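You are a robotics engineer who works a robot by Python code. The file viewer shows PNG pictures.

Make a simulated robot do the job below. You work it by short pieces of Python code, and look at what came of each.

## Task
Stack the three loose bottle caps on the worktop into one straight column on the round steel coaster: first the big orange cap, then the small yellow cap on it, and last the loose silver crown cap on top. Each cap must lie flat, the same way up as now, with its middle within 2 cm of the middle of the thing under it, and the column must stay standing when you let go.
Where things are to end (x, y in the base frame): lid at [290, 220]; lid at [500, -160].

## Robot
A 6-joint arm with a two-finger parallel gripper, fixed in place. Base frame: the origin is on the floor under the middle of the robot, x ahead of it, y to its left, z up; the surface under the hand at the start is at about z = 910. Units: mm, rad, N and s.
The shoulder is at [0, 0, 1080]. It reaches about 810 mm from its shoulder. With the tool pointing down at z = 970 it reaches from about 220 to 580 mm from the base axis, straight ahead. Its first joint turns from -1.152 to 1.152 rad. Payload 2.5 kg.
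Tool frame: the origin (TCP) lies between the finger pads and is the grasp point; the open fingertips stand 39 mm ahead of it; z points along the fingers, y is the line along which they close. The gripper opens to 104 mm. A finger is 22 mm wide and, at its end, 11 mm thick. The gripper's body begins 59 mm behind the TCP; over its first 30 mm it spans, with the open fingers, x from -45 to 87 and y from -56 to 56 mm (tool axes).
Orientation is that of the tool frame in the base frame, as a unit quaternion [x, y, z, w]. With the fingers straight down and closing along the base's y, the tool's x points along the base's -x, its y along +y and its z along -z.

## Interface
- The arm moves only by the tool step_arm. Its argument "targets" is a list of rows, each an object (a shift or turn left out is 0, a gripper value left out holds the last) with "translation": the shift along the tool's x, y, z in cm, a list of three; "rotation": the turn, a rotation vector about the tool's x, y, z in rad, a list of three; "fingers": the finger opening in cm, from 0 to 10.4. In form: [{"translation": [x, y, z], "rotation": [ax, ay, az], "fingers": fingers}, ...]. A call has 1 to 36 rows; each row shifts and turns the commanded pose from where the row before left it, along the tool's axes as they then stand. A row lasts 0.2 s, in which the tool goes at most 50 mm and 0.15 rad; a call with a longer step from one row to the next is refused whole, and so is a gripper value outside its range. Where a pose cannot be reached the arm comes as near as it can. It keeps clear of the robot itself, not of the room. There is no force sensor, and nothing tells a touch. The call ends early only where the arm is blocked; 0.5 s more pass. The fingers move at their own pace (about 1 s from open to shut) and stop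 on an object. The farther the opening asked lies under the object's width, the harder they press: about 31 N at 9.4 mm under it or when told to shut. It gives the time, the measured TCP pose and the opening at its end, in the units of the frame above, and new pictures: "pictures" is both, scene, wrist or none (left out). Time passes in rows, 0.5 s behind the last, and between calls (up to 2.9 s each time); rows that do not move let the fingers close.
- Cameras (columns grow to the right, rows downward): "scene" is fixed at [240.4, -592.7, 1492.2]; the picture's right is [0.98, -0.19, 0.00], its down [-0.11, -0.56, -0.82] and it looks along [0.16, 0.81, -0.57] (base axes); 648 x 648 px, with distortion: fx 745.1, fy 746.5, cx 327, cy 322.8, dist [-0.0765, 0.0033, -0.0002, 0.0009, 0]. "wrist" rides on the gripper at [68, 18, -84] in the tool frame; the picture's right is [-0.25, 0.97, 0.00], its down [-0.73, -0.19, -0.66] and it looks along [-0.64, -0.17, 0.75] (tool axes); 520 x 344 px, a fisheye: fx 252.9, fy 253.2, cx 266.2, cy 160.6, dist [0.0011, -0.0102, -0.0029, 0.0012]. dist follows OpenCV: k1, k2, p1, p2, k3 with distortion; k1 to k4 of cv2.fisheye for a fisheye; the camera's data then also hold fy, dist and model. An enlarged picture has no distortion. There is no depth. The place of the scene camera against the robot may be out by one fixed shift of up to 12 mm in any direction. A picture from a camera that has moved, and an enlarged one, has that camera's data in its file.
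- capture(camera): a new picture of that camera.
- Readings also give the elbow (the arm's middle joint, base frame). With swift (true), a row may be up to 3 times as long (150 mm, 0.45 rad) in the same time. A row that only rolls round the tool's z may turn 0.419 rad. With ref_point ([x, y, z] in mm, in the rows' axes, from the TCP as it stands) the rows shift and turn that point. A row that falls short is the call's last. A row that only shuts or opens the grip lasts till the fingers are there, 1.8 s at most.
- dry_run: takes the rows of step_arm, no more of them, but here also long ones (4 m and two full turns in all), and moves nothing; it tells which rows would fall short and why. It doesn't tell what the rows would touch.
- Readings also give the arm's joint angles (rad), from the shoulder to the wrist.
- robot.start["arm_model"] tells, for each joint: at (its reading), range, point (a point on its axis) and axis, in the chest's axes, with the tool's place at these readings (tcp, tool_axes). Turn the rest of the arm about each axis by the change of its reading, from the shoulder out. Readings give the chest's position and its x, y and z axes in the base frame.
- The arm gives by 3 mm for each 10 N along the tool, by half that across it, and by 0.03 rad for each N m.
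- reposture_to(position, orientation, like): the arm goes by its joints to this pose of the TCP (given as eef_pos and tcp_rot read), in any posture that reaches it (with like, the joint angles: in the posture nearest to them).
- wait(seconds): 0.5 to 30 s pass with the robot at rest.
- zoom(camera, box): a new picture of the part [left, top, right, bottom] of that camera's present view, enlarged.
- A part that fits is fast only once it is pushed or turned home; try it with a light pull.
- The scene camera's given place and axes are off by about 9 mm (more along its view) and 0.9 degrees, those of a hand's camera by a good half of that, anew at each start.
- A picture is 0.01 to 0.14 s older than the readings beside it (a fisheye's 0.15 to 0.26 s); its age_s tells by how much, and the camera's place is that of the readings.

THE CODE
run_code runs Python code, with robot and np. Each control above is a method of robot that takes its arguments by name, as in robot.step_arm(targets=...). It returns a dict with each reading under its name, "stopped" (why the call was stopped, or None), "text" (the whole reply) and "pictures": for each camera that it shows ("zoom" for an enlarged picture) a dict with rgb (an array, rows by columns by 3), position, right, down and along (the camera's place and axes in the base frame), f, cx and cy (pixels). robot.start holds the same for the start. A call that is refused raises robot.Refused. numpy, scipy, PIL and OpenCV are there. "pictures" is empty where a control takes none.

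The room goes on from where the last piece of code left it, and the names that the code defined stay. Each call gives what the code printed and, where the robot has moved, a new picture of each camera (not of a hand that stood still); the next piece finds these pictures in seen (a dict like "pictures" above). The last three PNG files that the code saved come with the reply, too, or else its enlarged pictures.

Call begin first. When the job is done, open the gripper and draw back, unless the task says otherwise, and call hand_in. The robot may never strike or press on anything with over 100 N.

Request:
begin()

```text
The code runs in /workdir/runs/start0.
t: 0.0
eef_pos: [380.4, 179.4, 1158.4]
tcp_rot: [0.0, 1.0, 0.002, -0.001]
finger_gap: 104.0
joint angles: [-0.442, 0.384, 0.0, 1.318, -0.529, 1.73, -0.089]
elbow: [135.4, 64.2, 1377.3]
chest position: [-0.6, 0.4, 1079.9]
chest axes: [[1.0, 0.0, 0.0], [0.0, 1.0, 0.0], [0.0, 0.0, 1.0]]
at 0 s; pictures: scene, wrist
```

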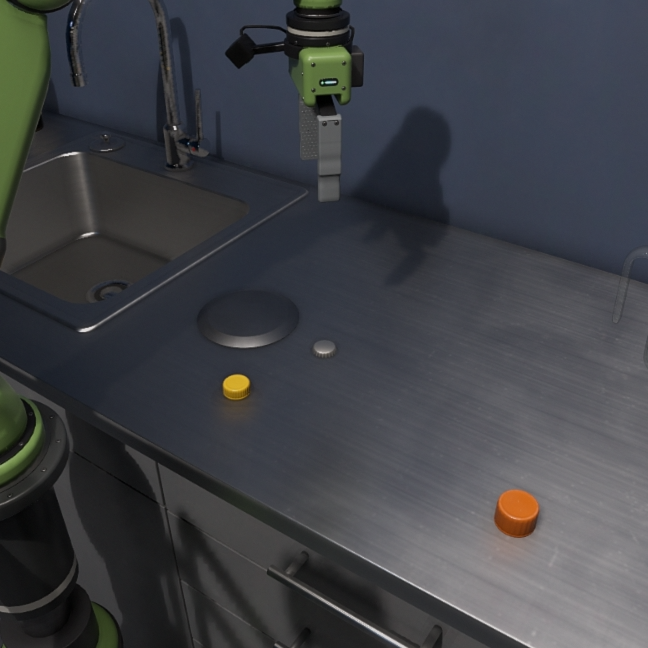

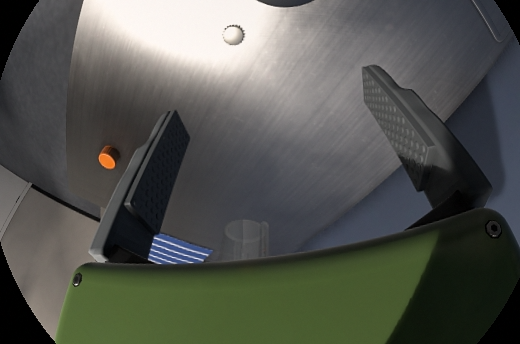

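```python
import json
for k,v in robot.start.items():
    if k=='pictures':
        for c,p in v.items():
            print(c,{a:(b if a!='rgb' else b.shape) for a,b in p.items()})
    else: print(k,v)
z=robot.zoom(camera='scene',box=[180,260,380,420])
print({a:(b if a!='rgb' else b.shape) for a,b in z['pictures']['zoom'].items()})
z2=robot.zoom(camera='scene',box=[460,460,570,570])
```

```text
stopped None
text t: 0.0
eef_pos: [380.4, 179.4, 1158.4]
tcp_rot: [0.0, 1.0, 0.002, -0.001]
finger_gap: 104.0
joint angles: [-0.442, 0.384, 0.0, 1.318, -0.529, 1.73, -0.089]
elbow: [135.4, 64.2, 1377.3]
chest position: [-0.6, 0.4, 1079.9]
chest axes: [[1.0, 0.0, 0.0], [0.0, 1.0, 0.0], [0.0, 0.0, 1.0]]
t 0.0
eef_pos [380.4, 179.4, 1158.4]
tcp_rot [0.0, 1.0, 0.002, -0.001]
finger_gap 104.0
joint angles [-0.442, 0.384, 0.0, 1.318, -0.529, 1.73, -0.089]
elbow [135.4, 64.2, 1377.3]
chest position [-0.6, 0.4, 1079.9]
chest axes [[1.0, 0.0, 0.0], [0.0, 1.0, 0.0], [0.0, 0.0, 1.0]]
scene {'position': array([ 240.4, -592.7, 1492.2]), 'right': array([ 0.9819, -0.1896,  0.    ]), 'down': array([-0.1084, -0.5611, -0.8206]), 'along': array([ 0.1556,  0.8057, -0.5715]), 'f': 745.1, 'cx': 327.0, 'cy': 322.8, 'fy': 746.5, 'dist': array([-0.0765,  0.0033, -0.0002,  0.0009,  0.    ]), 'model': 'radial', 'age_s': 0.041, 'rgb': (648, 648, 3)}
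wrist {'position': array([ 312.2,  196.8, 1242.9]), 'right': array([0.2536, 0.9673, 0.0025]), 'down': array([ 0.7283, -0.1927,  0.6577]), 'along': array([ 0.6367, -0.165 , -0.7533]), 'f': 252.9, 'cx': 266.2, 'cy': 160.6, 'fy': 253.2, 'dist': array([ 0.0011, -0.0102, -0.0029,  0.0012]), 'model': 'fisheye', 'age_s': 0.2, 'rgb': (344, 520, 3)}
arm_model {'at': [-0.44139, 0.38397, 0.0, 1.31807, -0.52883, 1.72892, -0.08901], 'range': [[-1.11701, 1.11701], [-1.46608, 2.05949], [0.0, 0.0], [0.03491, 2.56563], [-2.86234, 2.86234], [-2.86234, 2.86234], [-3.00197, 3.00197]], 'point': [[0.0, 0.0, -115.0], [0.0, 0.0, 0.0], [33.5, 15.8, 91.8], [134.7, 63.6, 295.7], [215.4, 101.8, 311.5], [380.0, 179.5, 287.5], [380.0, 179.6, 223.5]], 'axis': [[0.0, 0.0, -1.0], [-0.4272, 0.9042, 0.0], [0.0, 0.0, 0.0], [-0.4272, 0.9042, 0.0], [0.8964, 0.4235, -0.1308], [0.0773, 0.8634, -0.4985], [0.0005, 0.0019, -1.0]], 'slides': [False, False, False, False, False, False, False], 'tcp': [380.1, 179.9, 79.0], 'tool_axes': [[-1.0, 0.0001, -0.0005], [0.0001, 1.0, 0.0019], [0.0005, 0.0019, -1.0]]}
{'position': array([ 240.4, -592.7, 1492.2]), 'right': array([ 0.9819, -0.1896,  0.    ]), 'down': array([-0.1084, -0.5611, -0.8206]), 'along': array([ 0.1556,  0.8057, -0.5715]), 'f': 2404.0, 'cx': 476.6, 'cy': 268.1, 'age_s': 0.041, 'rgb': (648, 648, 3)}
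at 0 s; pictures: 002_zoom.png, 003_zoom.png
```

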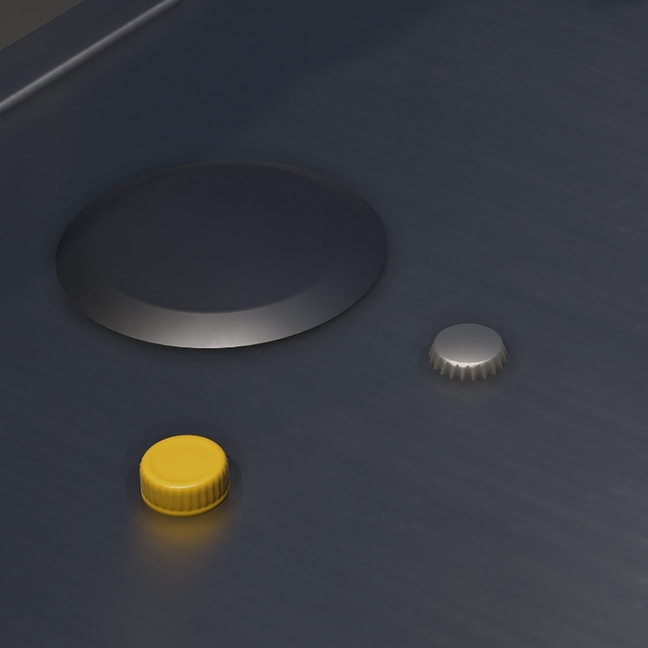

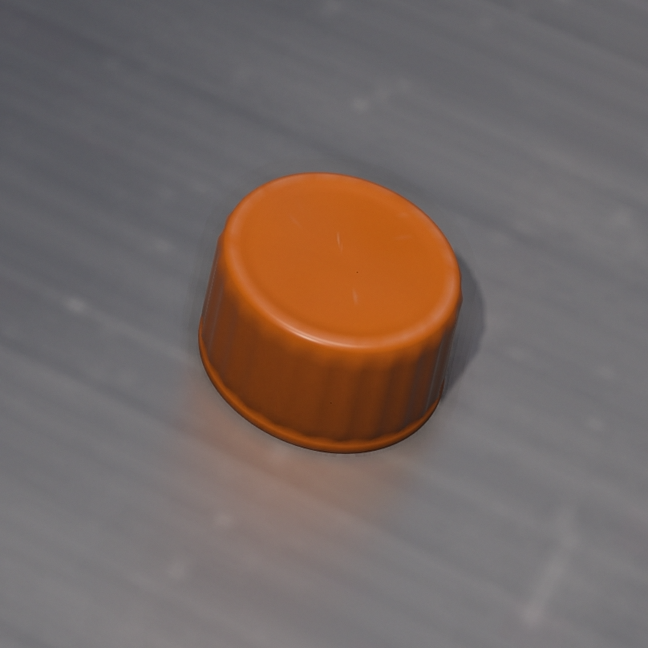

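```python
import cv2
from PIL import Image
from scipy.spatial.transform import Rotation as Rot
np.set_printoptions(precision=3,suppress=True)
def ray(p,u,v):
    K=np.array([[p['f'],0,p['cx']],[0,p.get('fy',p['f']),p['cy']],[0,0,1.]])
    pt=np.array([[[u,v]]],float)
    if p.get('model')=='fisheye':
        n=cv2.fisheye.undistortPoints(pt,K,np.array(p['dist'],float))[0,0]
    elif p.get('model')=='radial':
        n=cv2.undistortPoints(pt,K,np.array(p['dist'],float))[0,0]
    else: n=np.array([(u-p['cx'])/p['f'],(v-p['cy'])/p['f']])
    d=n[0]*p['right']+n[1]*p['down']+p['along']
    return np.array(p['position'],float),d/np.linalg.norm(d)
def onz(p,u,v,z):
    o,d=ray(p,u,v); return o+d*(z-o[2])/d[2]
def proj(p,X):
    X=np.atleast_2d(X)-p['position']
    c=np.stack([X@p['right'],X@p['down'],X@p['along']],1)
    K=np.array([[p['f'],0,p['cx']],[0,p.get('fy',p['f']),p['cy']],[0,0,1.]])
    if p.get('model')=='fisheye':
        return cv2.fisheye.projectPoints(c[:,None,:],np.zeros(3),np.zeros(3),K,np.array(p['dist'],float))[0][:,0]
    d=np.array(p['dist'],float) if p.get('model')=='radial' else np.zeros(5)
    return cv2.projectPoints(c,np.zeros(3),np.zeros(3),K,d)[0][:,0]
def tri(rays):
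    A=np.zeros((3,3));b=np.zeros(3)
    for o,d in rays:
        M=np.eye(3)-np.outer(d,d);A+=M;b+=M@o
    X=np.linalg.solve(A,b)
    return X,[np.linalg.norm(np.cross(X-o,d)) for o,d in rays]
S0=robot.start['pictures']['scene'];W0=robot.start['pictures']['wrist']
zA=z['pictures']['zoom'];zB=z2['pictures']['zoom']
print('coaster',onz(zA,221,254,910),onz(zA,56,260,910),onz(zA,387,247,910))
print('coaster top',onz(zA,222,238,916))
print('crown',onz(zA,468,343,916),onz(zA,429,360,911),onz(zA,508,356,911))
print('yellow',onz(zA,184,461,922),onz(zA,141,490,911),onz(zA,230,487,911))
print('orange',onz(zB,339,257,935),onz(zB,199,345,911),onz(zB,445,385,911))
print('wrist crown',onz(W0,233,35,916),'orange',onz(W0,106,157,935))
print(tri([ray(zA,468,343),ray(W0,233,35)]))
print(tri([ray(zB,339,257),ray(W0,106,157)]))
print(proj(S0,np.array([[290,220,910.],[500,-160,910]])))
```

```text
coaster [293.656 259.148 910.   ] [224.199 267.968 910.   ] [364.16  250.933 910.   ]
coaster top [294.781 262.326 916.   ]
crown [383.913 168.625 916.   ] [367.669 166.98  911.   ] [399.31  163.586 911.   ]
yellow [264.905 108.483 922.   ] [248.051 108.046 911.   ] [280.879 103.474 911.   ]
orange [ 516.843 -146.17   935.   ] [ 497.167 -140.878  911.   ] [ 535.267 -157.062  911.   ]
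wrist crown [371.923 138.16  916.   ] orange [ 488.285 -154.337  935.   ]
(array([373.598, 141.321, 935.86 ]), [np.float64(5.221986088675973), np.float64(5.2219860886760205)])
(array([ 500.231, -155.219,  939.791]), [np.float64(12.763176821229964), np.float64(12.763176821229981)])
[[248.194 335.064]
 [503.712 534.496]]
at 0 s; pictures: none, as the robot has not moved
```

```python
st={'r':robot.start}
views=[]
def pose(r=None):
    r=r or st['r']
    return np.array(r['eef_pos'],float),Rot.from_quat(r['tcp_rot'])
R0=Rot.from_quat([0,1,0,0])
def Rdown(yaw_deg=0): return Rot.from_euler('z',yaw_deg,degrees=True)*R0
def rows_to(P,R,p0=None,r0=None,step=30,astep=0.12,fingers=None):
    if p0 is None: p0,r0=pose()
    P=np.array(P,float)
    rv=(r0.inv()*R).as_rotvec()
    n=int(max(1,np.ceil(np.linalg.norm(P-p0)/step),np.ceil(np.linalg.norm(rv)/astep)))
    rows=[];rc=r0
    for i in range(n):
        t=rc.inv().apply((P-p0)/n)/10
        row={'translation':[float(x) for x in t],'rotation':[float(x) for x in rv/n]}
        if fingers is not None: row['fingers']=fingers
        rows.append(row); rc=rc*Rot.from_rotvec(rv/n)
    return rows
def goto(P,R,step=30,astep=0.12,fingers=None,pics=None,verbose=True):
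    rows=rows_to(P,R,step=step,astep=astep,fingers=fingers)
    kw={'pictures':pics} if pics else {}
    r=robot.step_arm(targets=rows,**kw); st['r']=r
    p,q=pose()
    if verbose: print('t',r['t'],'pos',p,'err',p-np.array(P),'roterr',(q*R.inv()).as_rotvec(),'gap',r['finger_gap'],'stopped',r['stopped'])
    return r
def snap(name=None,cams=('wrist','scene')):
    v={'pose':pose(),'gap':st['r']['finger_gap'],'name':name}
    for c in cams:
        v[c]=robot.capture(camera=c)['pictures'][c]
    views.append(v); return v
views.append({'pose':pose(),'gap':104,'name':'start','wrist':W0,'scene':S0})
print(robot.dry_run(targets=rows_to([300,150,1100],Rdown(0)))['text'])
r=goto([300,150,1100],Rdown(0))
print(r['text'])
v=snap('a')
print({a:(b if a!='rgb' else b.shape) for a,b in v['wrist'].items()})
```

```text
every row is in reach
t 1.4 pos [ 298.9  150.1 1101.2] err [-1.1  0.1  1.2] roterr [0.006 0.    0.   ] gap 104.0 stopped None
t: 1.4
eef_pos: [298.9, 150.1, 1101.2]
tcp_rot: [0.0, 1.0, 0.003, 0.0]
finger_gap: 104.0
joint angles: [-0.464, 0.161, 0.0, 1.855, -0.37, 1.323, 0.093]
elbow: [72.0, 35.7, 1403.1]
joints allow a turn about the tool's z of: [2.793, -2.967]
chest position: [-0.6, 0.4, 1079.9]
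chest axes: [[1.0, 0.0, 0.0], [0.0, 1.0, 0.0], [0.0, 0.0, 1.0]]
{'position': array([ 231.3,  167. , 1184.5]), 'right': array([0.254, 0.967, 0.004]), 'down': array([ 0.728, -0.194,  0.658]), 'along': array([ 0.637, -0.165, -0.753]), 'f': 252.9, 'cx': 266.2, 'cy': 160.6, 'fy': 253.2, 'dist': array([ 0.001, -0.01 , -0.003,  0.001]), 'model': 'fisheye', 'age_s': 0.223, 'rgb': (344, 520, 3)}
at 1 s; pictures: scene, wrist
```

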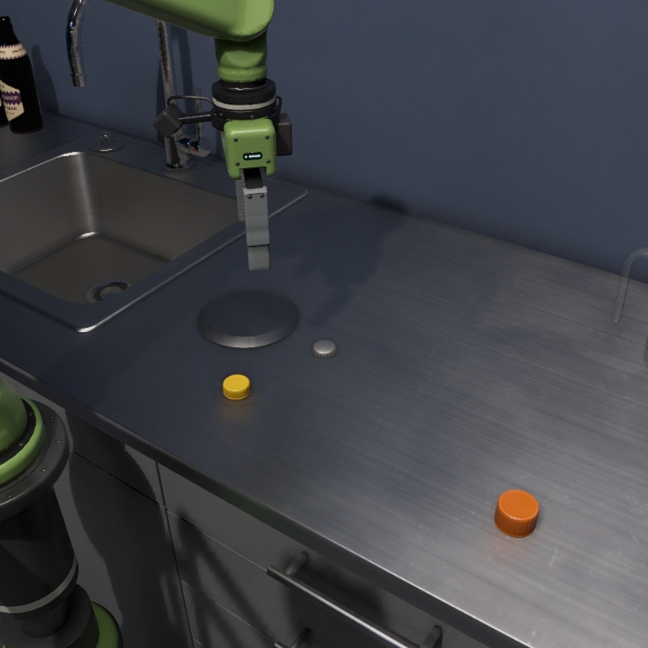

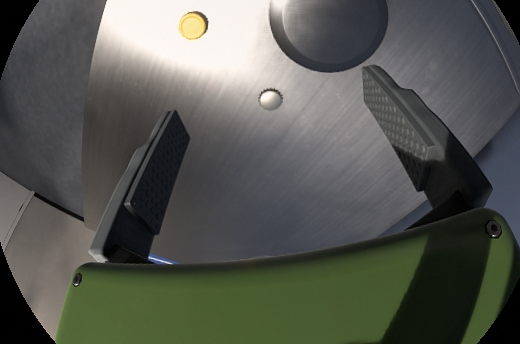

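```python
est={'yellow':np.array([258,85,925.]),'crown':np.array([372,138,917.]),'orange':np.array([500,-160,935.]),'coaster':np.array([290,220,916.])}
print(onz(v['wrist'],193,26,922),onz(v['wrist'],271,98,916))
obs=[]
def zoomat(cam,p,X,half):
    u,w=proj(p,X)[0]
    H,W=p['rgb'].shape[:2]
    if not(5<u<W-5 and 5<w<H-5): return None
    l=int(np.clip(round(u-half),0,W-2*half));t=int(np.clip(round(w-half),0,H-2*half))
    return robot.zoom(camera=cam,box=[l,t,l+2*half,t+2*half])['pictures']['zoom']
def look(names,half=30,name=None):
    v=snap(name); v['z']={}
    for n in names:
        zz=zoomat('wrist',v['wrist'],est[n],half*(3 if n=='coaster' else 1))
        if zz is not None: v['z'][n]=zz
    return v
def sheet(ims,fn,w=4,s=344):
    n=len(ims);h=(n+w-1)//w
    out=Image.new('RGB',(s*min(w,n),s*h))
    for i,im in enumerate(ims):
        I=Image.fromarray(im);I.thumbnail((s,s));out.paste(I,((i%w)*s,(i//w)*s))
    out.save(fn)
vs=[look(['yellow','crown','coaster'])]
r=goto([250,150,1050],Rdown(0))
vs.append(look(['yellow','crown','coaster']))
ims=[v['z'][n]['rgb'] for v in vs for n in v['z']]
print([i.shape for i in ims])
print({a:(b if a!='rgb' else b.shape) for a,b in vs[0]['z']['crown'].items()})
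sheet(ims,'s.png',w=3)
```

```text
[256.314  83.539 922.   ] [365.203 138.68  916.   ]
t 2.3 pos [ 249.5  150.5 1049.3] err [-0.5  0.5 -0.7] roterr [-0.008 -0.002  0.   ] gap 104.0 stopped None
[(520, 520, 3), (520, 520, 3), (520, 520, 3), (520, 520, 3), (520, 520, 3), (520, 520, 3)]
{'position': array([ 231.3,  167. , 1184.5]), 'right': array([0.254, 0.967, 0.004]), 'down': array([ 0.728, -0.194,  0.658]), 'along': array([ 0.637, -0.165, -0.753]), 'f': 1939.8, 'cx': 212.9, 'cy': 717.7, 'age_s': 0.223, 'rgb': (520, 520, 3)}
at 2 s; pictures: scene, wrist, s.png
```

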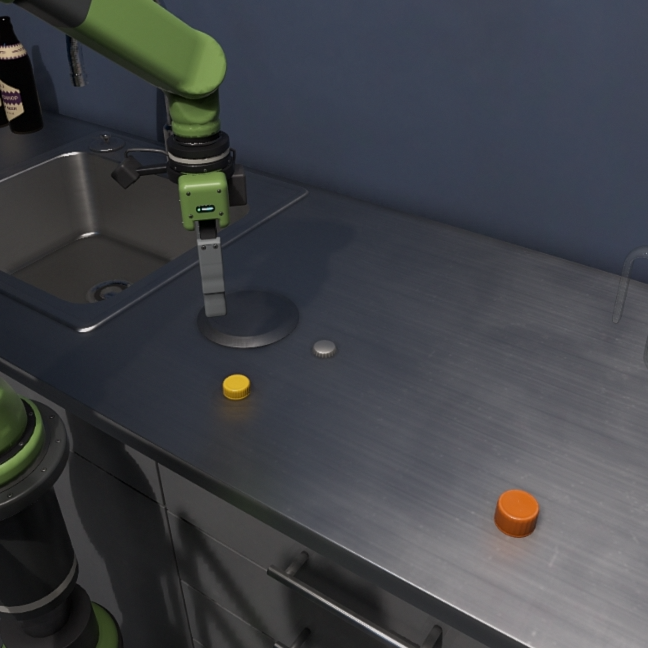

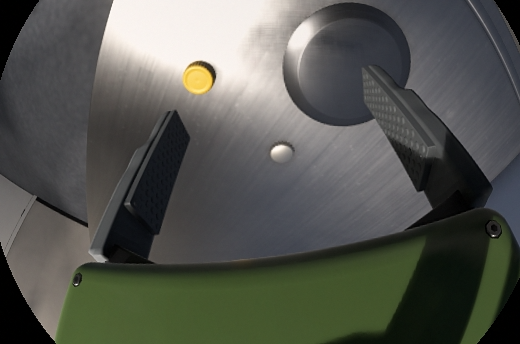

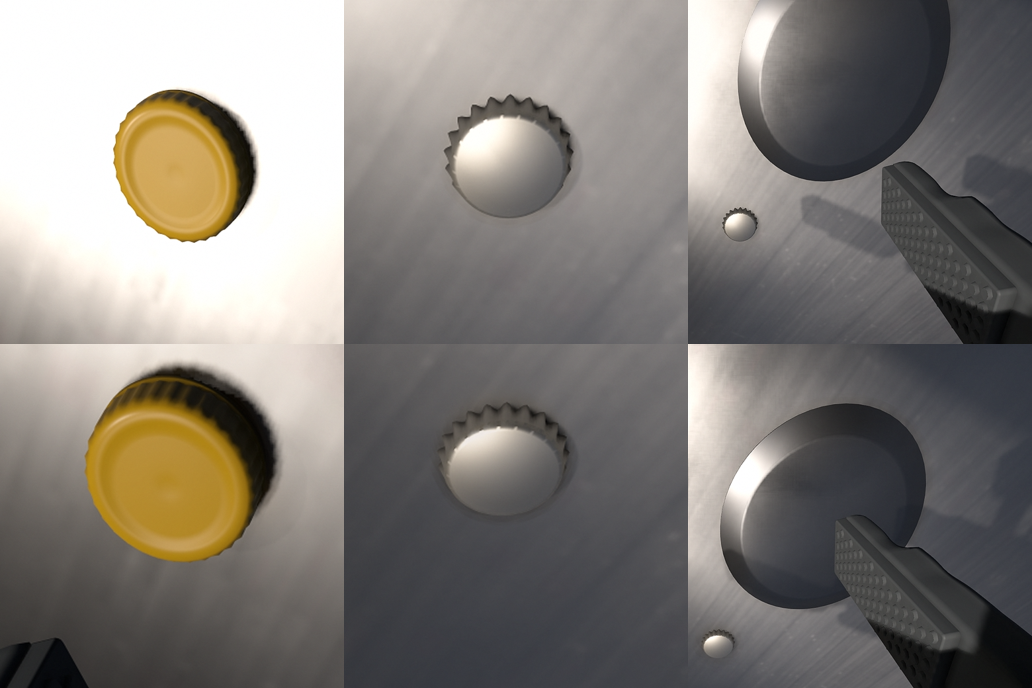

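```python
est['crown']=np.array([366,138,917.]);est['yellow']=np.array([256,83,922.])
for P,y in [([270,70,1050],55),([330,70,1050],115),([290,170,1050],-50),([330,160,1050],-110)]:
    r=goto(P,Rdown(y),astep=0.14)
    robot.wait(seconds=0.5)
    vs.append(look(['yellow','crown','coaster']))
ims=[v['wrist']['rgb'] for v in vs[2:]]
sheet(ims,'s1.png',w=2,s=520)
ims=[v['z'][n]['rgb'] for v in vs[2:] for n in v['z']]
sheet(ims,'s.png',w=3)
print([list(v['z']) for v in vs])
```

```text
t 4.3 pos [ 272.8   69.6 1049.3] err [ 2.8 -0.4 -0.7] roterr [-0.002  0.004 -0.001] gap 104.0 stopped None
t 6.8 pos [ 330.7   71.  1051. ] err [0.7 1.  1. ] roterr [ 0.001 -0.006  0.003] gap 104.0 stopped None
t 12.0 pos [ 288.4  168.3 1051. ] err [-1.6 -1.7  1. ] roterr [-0.004  0.002  0.001] gap 104.0 stopped None
t 14.5 pos [ 329.2  161.4 1050. ] err [-0.8  1.4  0. ] roterr [ 0.005  0.003 -0.004] gap 104.0 stopped None
[['yellow', 'crown', 'coaster'], ['yellow', 'crown', 'coaster'], ['yellow', 'crown', 'coaster'], ['yellow', 'crown', 'coaster'], ['yellow', 'crown', 'coaster'], ['yellow', 'crown', 'coaster']]
at 15 s; pictures: scene, wrist, s1.png, s.png
```

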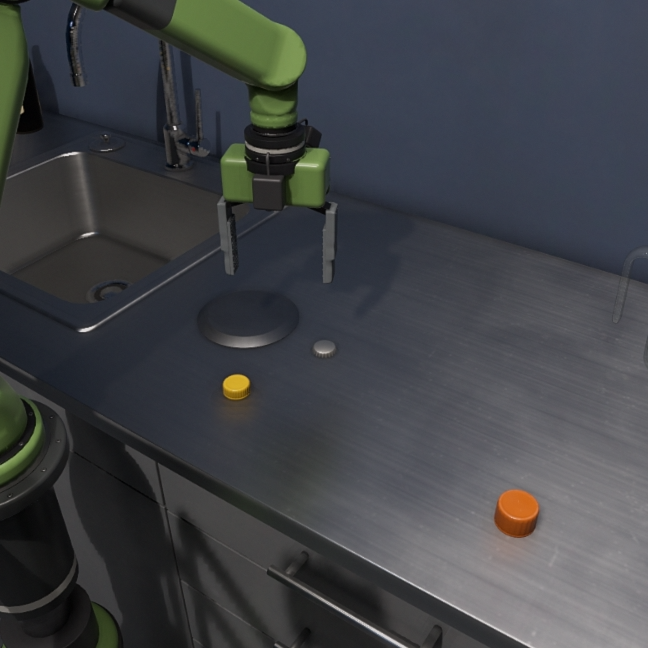

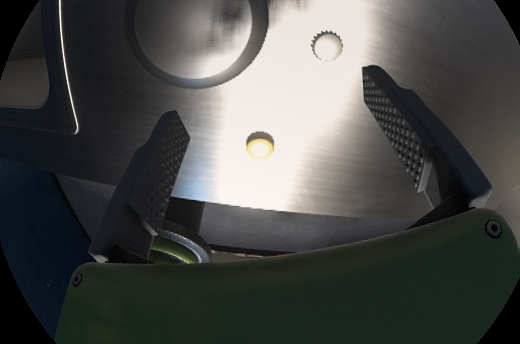

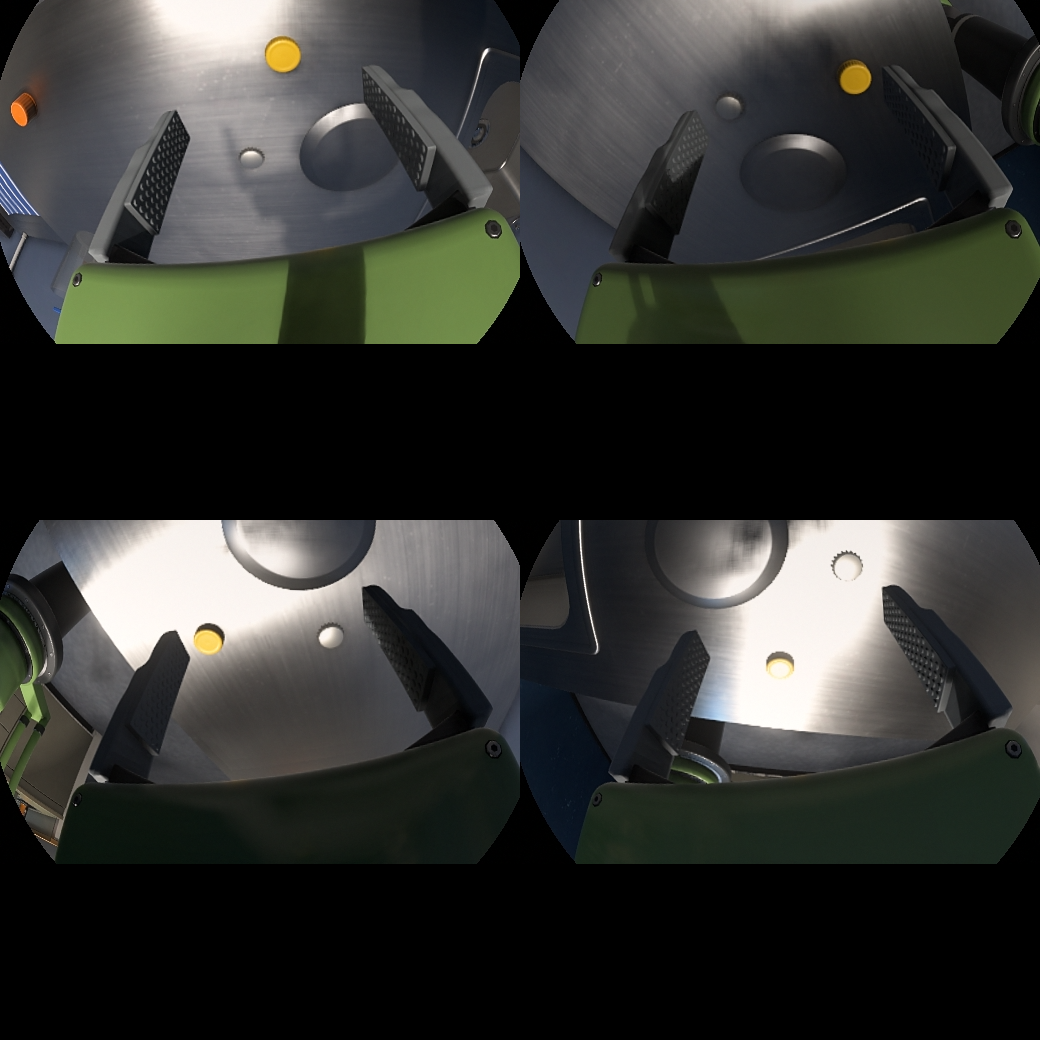

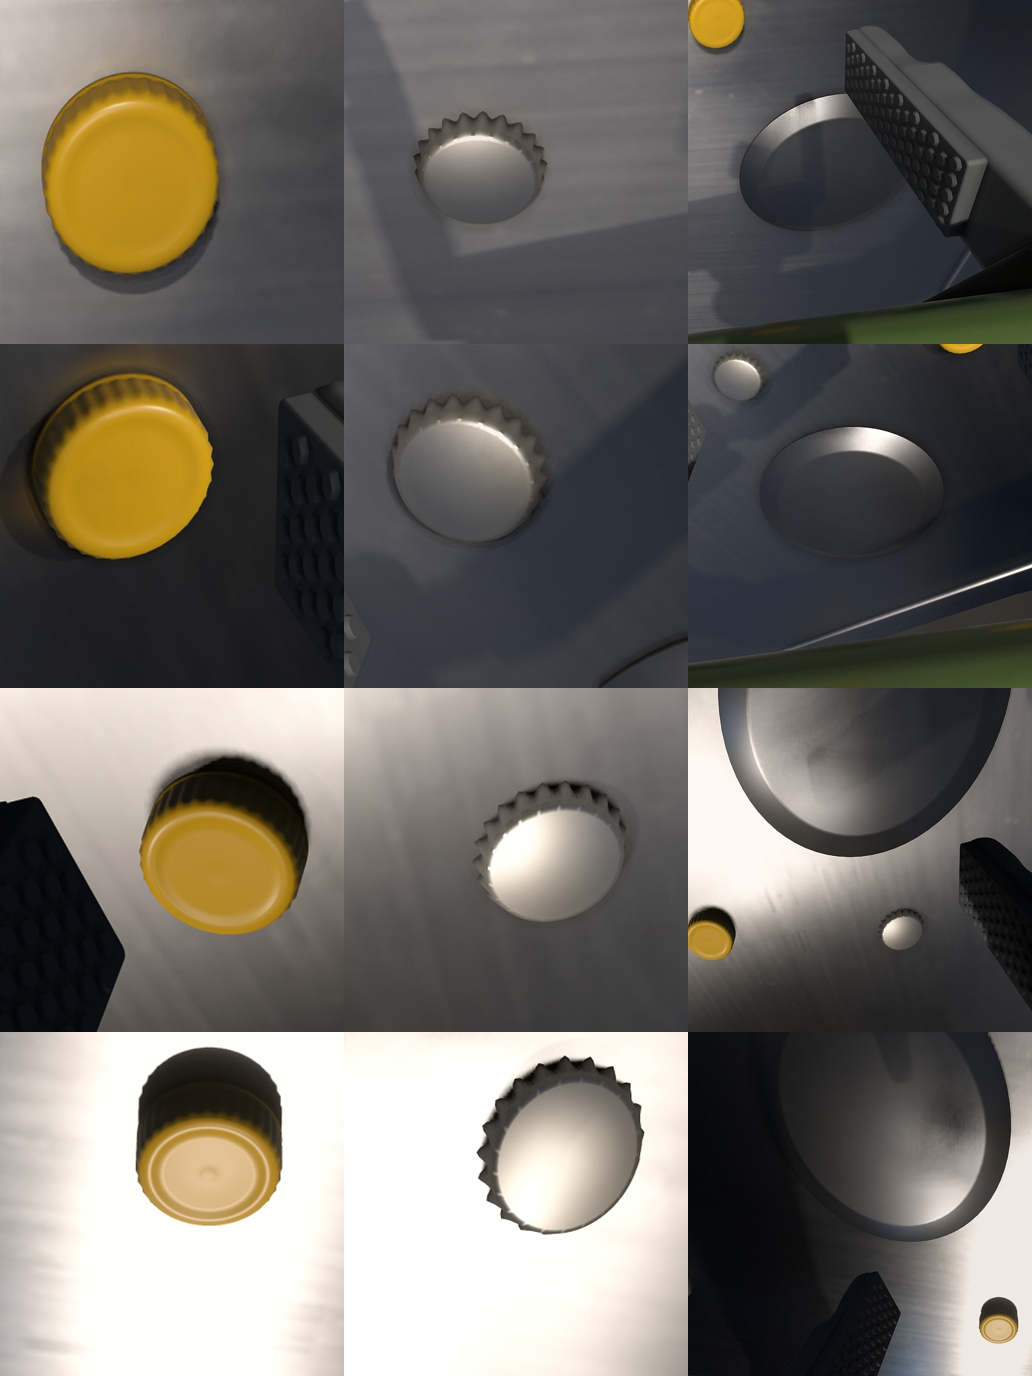

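```python
from scipy.optimize import least_squares
k=520/344
pix=[((174,170),(166,167)),((167,142),(160,127)),((131,183),(135,180)),((130,134),(121,136)),((219,189),(212,177)),((209,141),(224,125))]
obs=[]
for v,(a,b) in zip(vs,pix):
    obs.append(('yellow',v['z']['yellow'],v['pose'],np.array(a)*k))
    obs.append(('crown',v['z']['crown'],v['pose'],np.array(b)*k))
def corr(p,ps,d):
    # d: translation (tool frame), rotation vector (tool frame)
    q=dict(p);R=ps[1]
    q['position']=p['position']+R.apply(d[:3])
    dR=Rot.from_rotvec(R.apply(d[3:6]))
    for a in('right','down','along'): q[a]=dR.apply(p[a])
    return q
def solve(obs,names):
    def res(x):
        out=[]
        for n,p,ps,uv in obs:
            X=x[6+3*names.index(n):][:3]
            o,dd=ray(corr(p,ps,x[:6]),*uv)
            out+=list(np.cross(X-o,dd)/0.5)
        out+=list(x[:3]/3.5)+list(x[3:6]/0.006)
        return np.array(out)
    x0=np.concatenate([np.zeros(6)]+[est[n] for n in names])
    s=least_squares(res,x0,x_scale=np.r_[[1]*3,[.005]*3,[1]*3*len(names)])
    C=np.linalg.inv(s.jac.T@s.jac)
    print('cam',s.x[:3],np.degrees(s.x[3:6]),'sd',np.sqrt(np.diag(C))[:3])
    for i,n in enumerate(names): print(n,s.x[6+3*i:9+3*i],np.sqrt(np.diag(C))[6+3*i:9+3*i])
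    print('res',np.linalg.norm(s.fun[:-6].reshape(-1,3),axis=1)*0.5)
    return s.x
for n in('yellow','crown'): print(n,tri([ray(p,*uv) for m,p,ps,uv in obs if m==n]))
x=solve(obs,['yellow','crown'])
for v in vs:
    p,R=v['pose'];print(R.inv().apply(v['wrist']['position']-p),R.inv().apply(v['wrist']['along']))
```

```text
yellow (array([259.751,  78.408, 910.052]), [np.float64(3.097879694362034), np.float64(4.776736189448704), np.float64(3.1642914367904647), np.float64(1.0581831152857588), np.float64(3.7366008702540814), np.float64(1.662234134526603)])
crown (array([379.053, 137.279, 902.889]), [np.float64(3.032147663923759), np.float64(6.397762815426533), np.float64(4.038432799667746), np.float64(1.4993390919488112), np.float64(2.875420386028341), np.float64(2.0537292033644414)])
cam [-3.558 -4.995  2.358] [-0.285 -0.613 -1.133] sd [1.426 1.235 3.478]
yellow [263.669  79.715 920.437] [0.447 0.456 3.754]
crown [375.807 137.722 914.308] [0.48  0.392 3.784]
res [0.586 1.072 5.365 6.368 1.916 2.901 0.975 0.846 3.22  2.316 0.816 0.6  ]
[ 67.6    17.399 -83.197] [-0.637 -0.169  0.752]
[ 67.034  16.637 -83.07 ] [-0.634 -0.165  0.755]
[ 68.031  17.963 -83.126] [-0.639 -0.166  0.751]
[ 67.913  19.355 -82.925] [-0.635 -0.168  0.754]
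[ 68.665  18.082 -83.582] [-0.635 -0.166  0.755]
[ 67.795  16.837 -82.952] [-0.636 -0.164  0.755]
at 15 s; pictures: none, as the robot has not moved
```

```python
x=solve(obs[4:],['yellow','crown'])
x=solve(obs[:2]+obs[4:],['yellow','crown'])
def rest(s=0.6):
    st['r']=robot.wait(seconds=s); return pose()
print(pose()[0],rest()[0],rest()[0])
est['yellow']=x[6:9];est['crown']=x[9:12]
n0=len(vs)
for P,y in [([300,120,1010],-40),([280,130,1010],10),([300,100,1120],10),([300,90,1010],80)]:
    r=goto(P,Rdown(y),astep=0.14); print(rest(1)[0])
    vs.append(look(['yellow','crown','coaster'],half=36))
ims=[v['z'][n]['rgb'] for v in vs[n0:] for n in v['z']]
sheet(ims,'s.png',w=3)
print([list(v['z']) for v in vs[n0:]])
```

```text
cam [-4.598 -2.027 -0.176] [-0.214  0.004  0.169] sd [2.296 1.314 3.493]
yellow [263.839  80.478 921.264] [0.973 0.786 5.547]
crown [377.73  136.714 914.933] [1.327 0.603 5.69 ]
res [0.578 0.632 0.68  0.66  0.817 0.174 0.776 0.322]
cam [-9.141 -2.774 -0.258] [ 0.005 -0.259 -0.094] sd [1.487 1.214 3.488]
yellow [265.986  81.957 931.819] [0.481 0.472 3.857]
crown [374.494 136.2   926.232] [0.505 0.405 3.884]
res [0.925 0.162 0.284 0.444 0.637 0.563 1.257 0.518 0.623 0.691]
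[ 329.2  161.4 1050. ] [ 329.2  161.4 1049.9] [ 329.2  161.4 1049.9]
t 18.5 pos [ 300.2  117.1 1009.1] err [ 0.2 -2.9 -0.9] roterr [ 0.005 -0.004  0.   ] gap 104.0 stopped None
[ 300.2  117.2 1008.8]
t 21.3 pos [ 279.9  131.9 1011.5] err [-0.1  1.9  1.5] roterr [-0.004 -0.     0.002] gap 104.0 stopped None
[ 280.1  131.4 1011.4]
t 23.6 pos [ 302.5  101.1 1119.4] err [ 2.5  1.1 -0.6] roterr [0.002 0.004 0.008] gap 104.0 stopped None
[ 301.3   99.8 1118.6]
t 26.8 pos [ 298.5   91.5 1010. ] err [-1.5  1.5  0. ] roterr [0.002 0.001 0.003] gap 104.0 stopped None
[ 298.6   91.5 1010.5]
[['yellow', 'crown'], ['yellow', 'crown', 'coaster'], ['yellow', 'crown', 'coaster'], ['yellow', 'crown', 'coaster']]
at 28 s; pictures: scene, wrist, s.png
```

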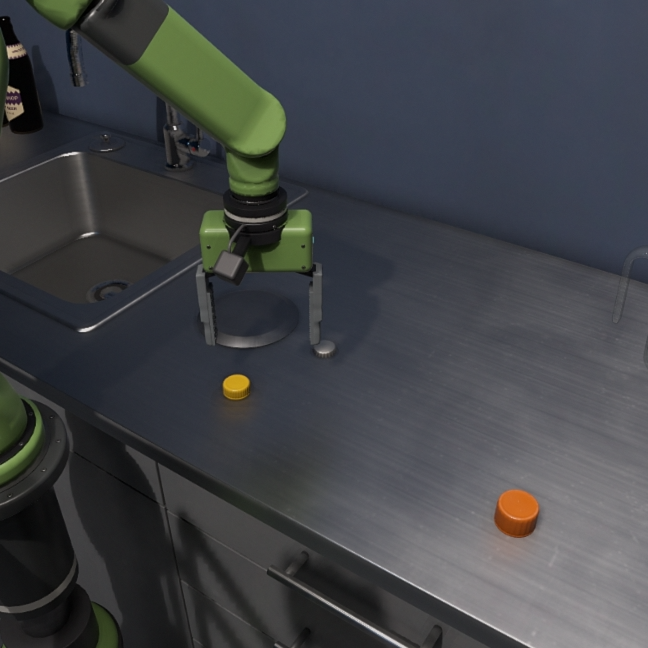

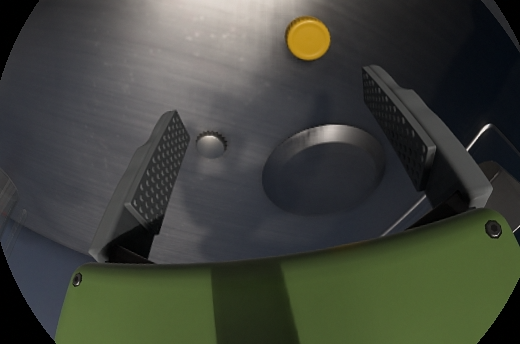

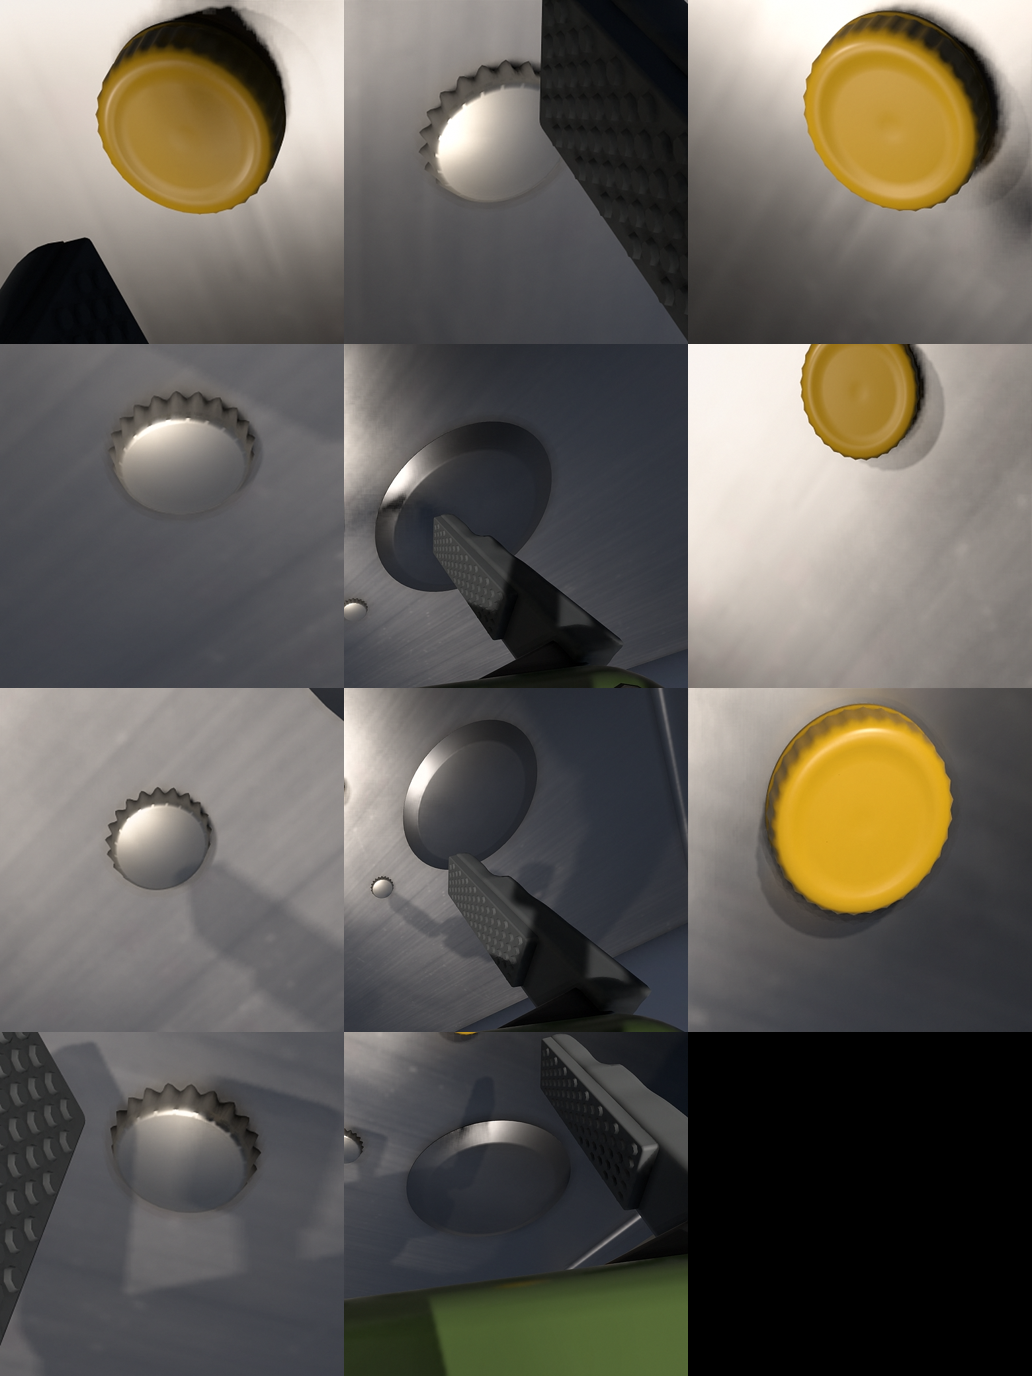

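```python
pix2=[((186,132),(155,144)),((201,125),(184,122)),((171,47),(161,158)),((175,132),(184,130))]
obs=obs[4:]
for v,(a,b) in zip(vs[n0:],pix2):
    obs.append(('yellow',v['z']['yellow'],v['pose'],np.array(a)*k))
    obs.append(('crown',v['z']['crown'],v['pose'],np.array(b)*k))
x=solve(obs,['yellow','crown'])
est['yellow']=x[6:9];est['crown']=x[9:12]
n1=len(vs)
for P,R in [([330,110,1040],Rdown(20)*Rot.from_rotvec([0,0.55,0])),([330,110,1050],Rdown(20)*Rot.from_rotvec([0,-0.4,0]))]:
    print(R.as_matrix()[:,2],robot.dry_run(targets=rows_to(P,R))['text'])
za=robot.zoom(camera='wrist',box=[120,95,220,195])['pictures']['zoom']
zb=robot.zoom(camera='wrist',box=[345,55,445,155])['pictures']['zoom']
fpose=pose()
```

```text
cam [-1.145 -3.448 -0.142] [-0.52  -0.315 -0.017] sd [0.995 0.862 3.48 ]
yellow [262.753  80.159 917.759] [0.398 0.374 3.63 ]
crown [378.403 137.288 911.826] [0.438 0.365 3.624]
res [0.343 0.98  1.186 1.175 1.293 0.261 0.397 0.357 0.282 1.27  0.783 0.939
 0.496 0.599 0.655 1.033]
[-0.491 -0.179 -0.853] every row is in reach
[ 0.366  0.133 -0.921] every row is in reach
at 28 s; pictures: scene, wrist, 082_zoom.png, 083_zoom.png
```

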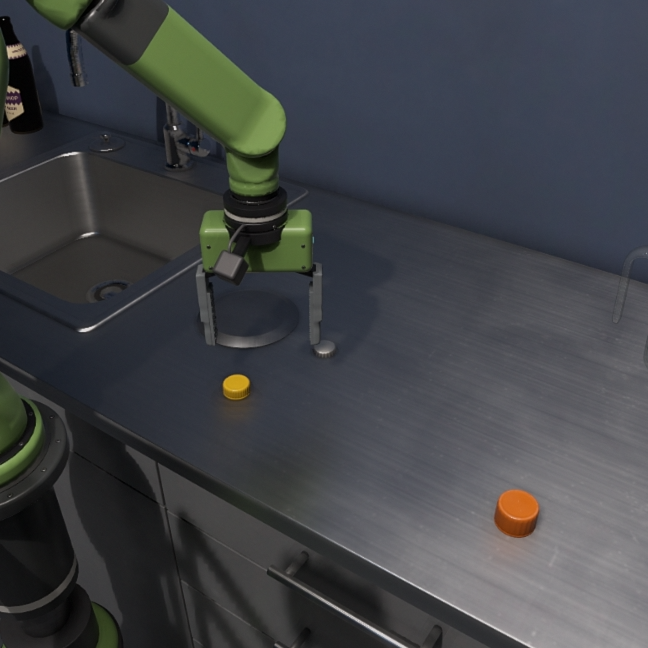

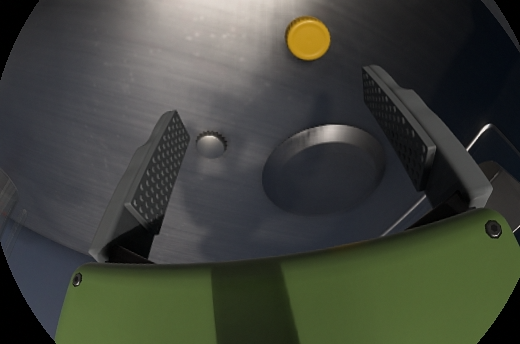

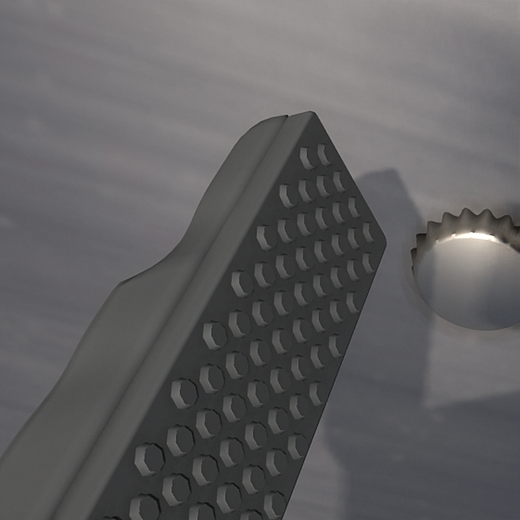

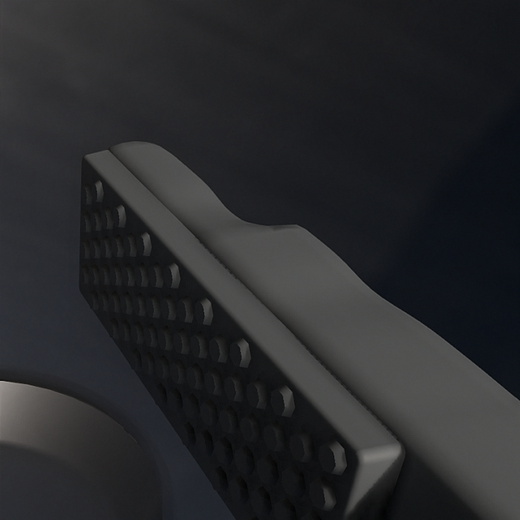

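```python
def totool(p,ps):
    q=dict(p);P,R=ps
    q['position']=R.inv().apply(p['position']-P)
    for a in('right','down','along'): q[a]=R.inv().apply(p[a])
    return q
def ony(p,u,v,y):
    o,d=ray(p,u,v); return o+d*(y-o[1])/d[1]
for d in (np.zeros(6),x[:6]):
    A=totool(corr(za,fpose,d),fpose);B=totool(corr(zb,fpose,d),fpose)
    print(ony(A,314,111,-52),ony(A,387,243,-52),ony(B,83,155,52),ony(B,80,291,52))
for P,R in [([330,110,1040],Rdown(20)*Rot.from_rotvec([0,0.55,0])),([260,90,1040],Rdown(20)*Rot.from_rotvec([0,-0.25,0])),([320,110,1040],Rdown(70)*Rot.from_rotvec([0.4,0.2,0]))]:
    r=goto(P,R,astep=0.14); print(rest(1)[0])
    vs.append(look(['yellow','crown'],half=36))
ims=[v['z'][n]['rgb'] for v in vs[n1:] for n in v['z']]
sheet(ims,'s.png',w=3)
print([list(v['z']) for v in vs[n1:]])
r=goto([300,90,1030],Rdown(80),astep=0.14);rest(1)
fo=(robot.zoom(camera='scene',box=[180,220,340,380])['pictures']['zoom'],pose())
st['r']=robot.step_arm(targets=[{'fingers':3.0}]);rest(1)
print(st['r']['finger_gap'])
fc=(robot.zoom(camera='scene',box=[180,220,340,380])['pictures']['zoom'],pose())
fw=(robot.zoom(camera='wrist',box=[200,40,350,190])['pictures']['zoom'],pose())
sheet([fo[0]['rgb'],fc[0]['rgb']],'s2.png',s=648)
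Image.fromarray(fw[0]['rgb']).save('s3.png')
```

```text
[ 13.321 -52.     41.605] [ -8.395 -52.     41.183] [18.791 52.    29.005] [-1.16  52.    29.364]
[ 13.316 -52.     37.531] [ -7.666 -52.     37.011] [13.754 52.    35.769] [-7.513 52.    36.006]
t 30.2 pos [ 331.2  109.8 1039.7] err [ 1.2 -0.2 -0.3] roterr [ 0.    -0.005  0.004] gap 104.0 stopped None
[ 331.5  110.1 1039.6]
t 32.9 pos [ 259.2   89.7 1040.7] err [-0.8 -0.3  0.7] roterr [-0.002 -0.003 -0.003] gap 104.0 stopped None
[ 259.4   89.9 1040.7]
t 35.9 pos [ 321.1  109.  1041.2] err [ 1.1 -1.   1.2] roterr [-0.002 -0.004  0.005] gap 104.0 stopped None
[ 320.7  108.9 1041.3]
[['yellow', 'crown'], ['yellow', 'crown'], ['yellow', 'crown']]
t 38.3 pos [ 298.1   91.  1030.8] err [-1.9  1.   0.8] roterr [0.002 0.001 0.   ] gap 104.0 stopped None
29.9
at 42 s; pictures: scene, wrist, s.png, s2.png, s3.png
```

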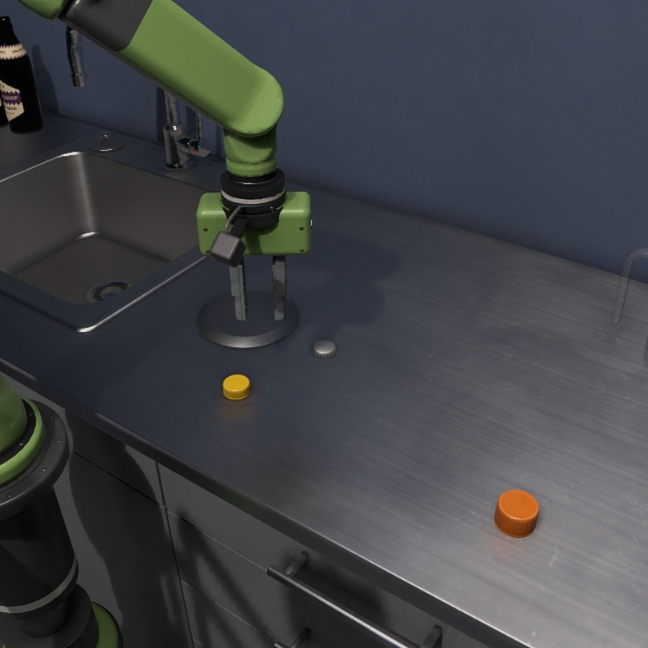

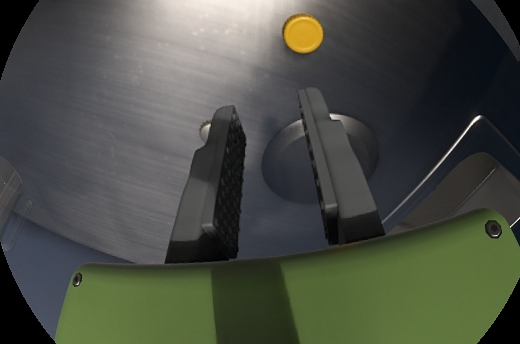

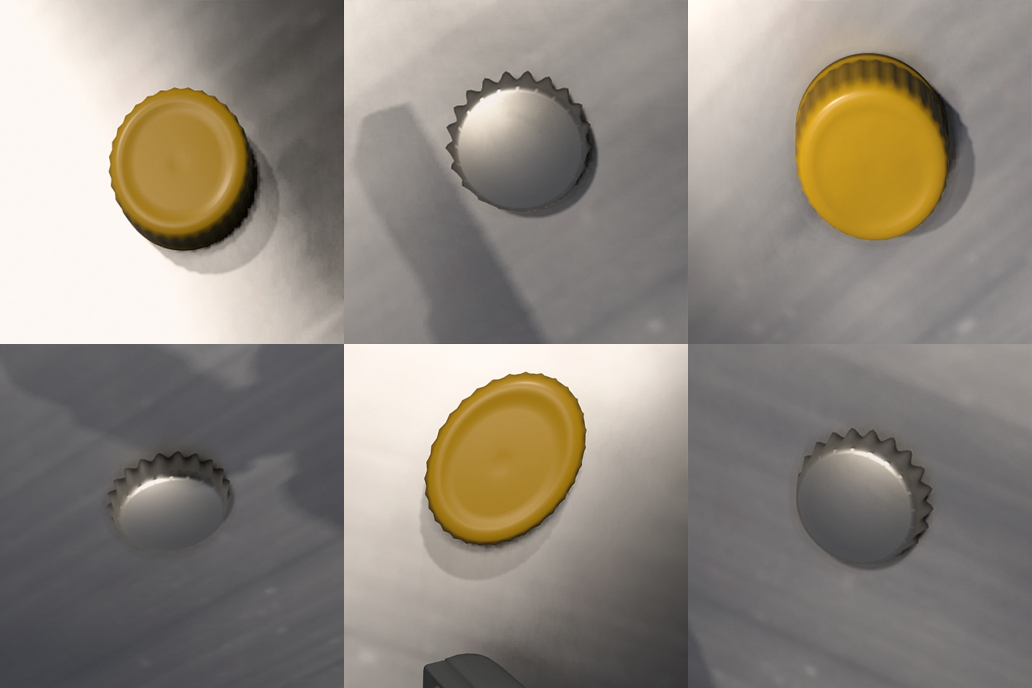

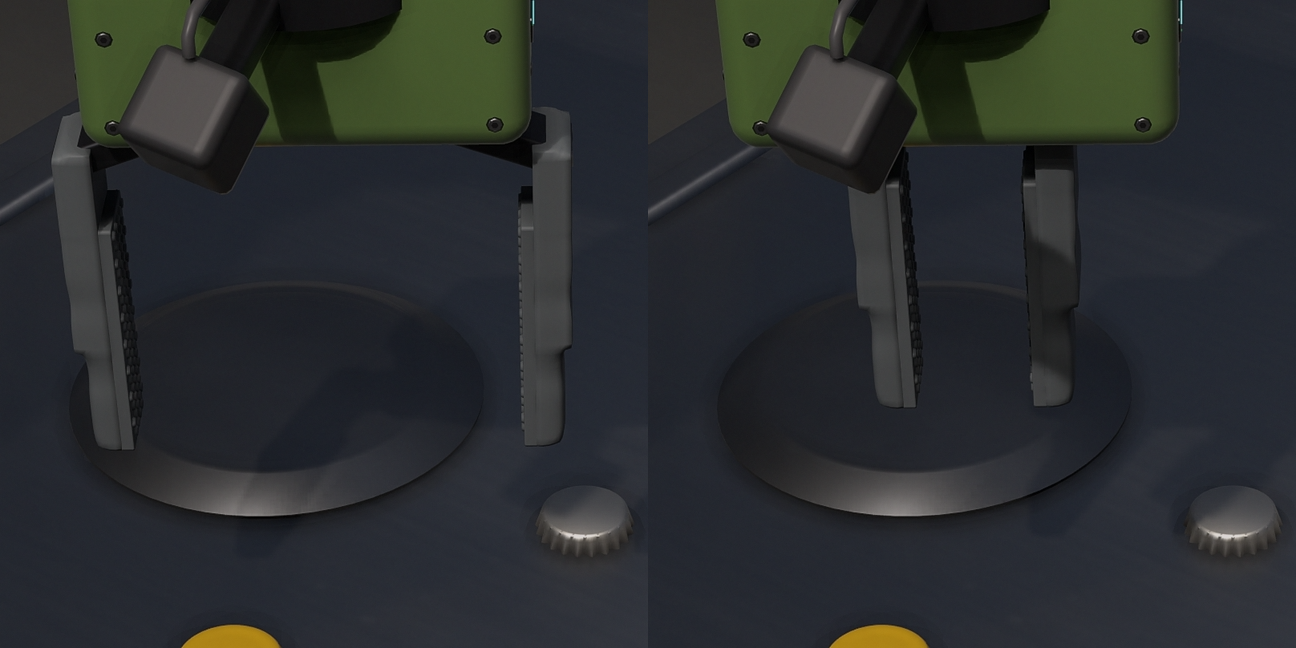

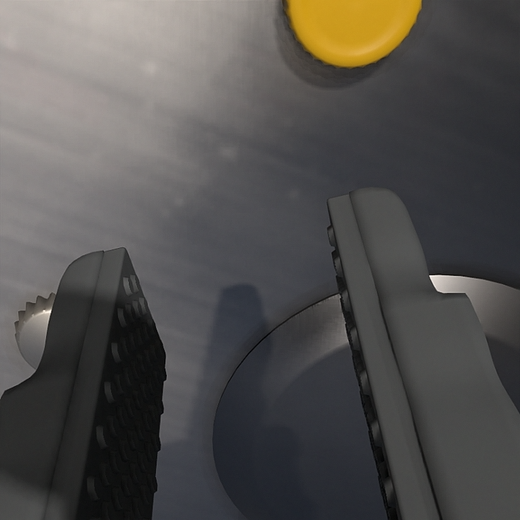

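```python
pix3=[((178,160),(179,148)),((185,165),(169,169)),((158,118),(167,162))]
for v,(a,b) in zip(vs[n1:],pix3):
    obs.append(('yellow',v['z']['yellow'],v['pose'],np.array(a)*k))
    obs.append(('crown',v['z']['crown'],v['pose'],np.array(b)*k))
x=solve(obs,['yellow','crown'])
print(fo[1][0],fc[1][0])
fs=[]
for g in (2.0,3.0,3.6,4.2,5.0,6.0,8.0,10.4):
    st['r']=robot.step_arm(targets=[{'fingers':g}]);rest(0.6)
    fs.append((st['r']['finger_gap'],pose(),robot.zoom(camera='scene',box=[195,250,325,380])['pictures']['zoom'],robot.zoom(camera='wrist',box=[160,20,380,240])['pictures']['zoom']))
    print(fs[-1][0],pose()[0])
out=Image.new('RGB',(648*2,200*4))
for i,f in enumerate(fs):
    out.paste(Image.fromarray(f[2]['rgb'][240:440]),((i%2)*648,(i//2)*200))
out.save('s.png')
```

```text
cam [-2.002 -3.915 -2.73 ] [-0.692 -0.241  0.179] sd [0.846 0.793 0.833]
yellow [262.917  80.628 921.34 ] [0.369 0.313 0.689]
crown [378.255 136.928 915.126] [0.374 0.277 0.707]
res [0.501 0.894 1.283 1.163 1.097 0.215 0.51  0.342 0.34  1.502 0.765 0.977
 0.459 0.485 0.503 1.011 0.723 1.251 0.392 0.816 0.214 0.374]
[ 297.8   90.6 1030.7] [ 297.8   90.6 1030.7]
20.1 [ 297.8   90.6 1030.7]
29.8 [ 297.8   90.6 1030.7]
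36.0 [ 297.8   90.6 1030.7]
41.8 [ 297.8   90.6 1030.7]
49.8 [ 297.8   90.6 1030.7]
60.0 [ 297.8   90.6 1030.7]
80.1 [ 297.8   90.6 1030.7]
103.8 [ 297.8   90.6 1030.7]
at 52 s; pictures: scene, wrist, s.png
```

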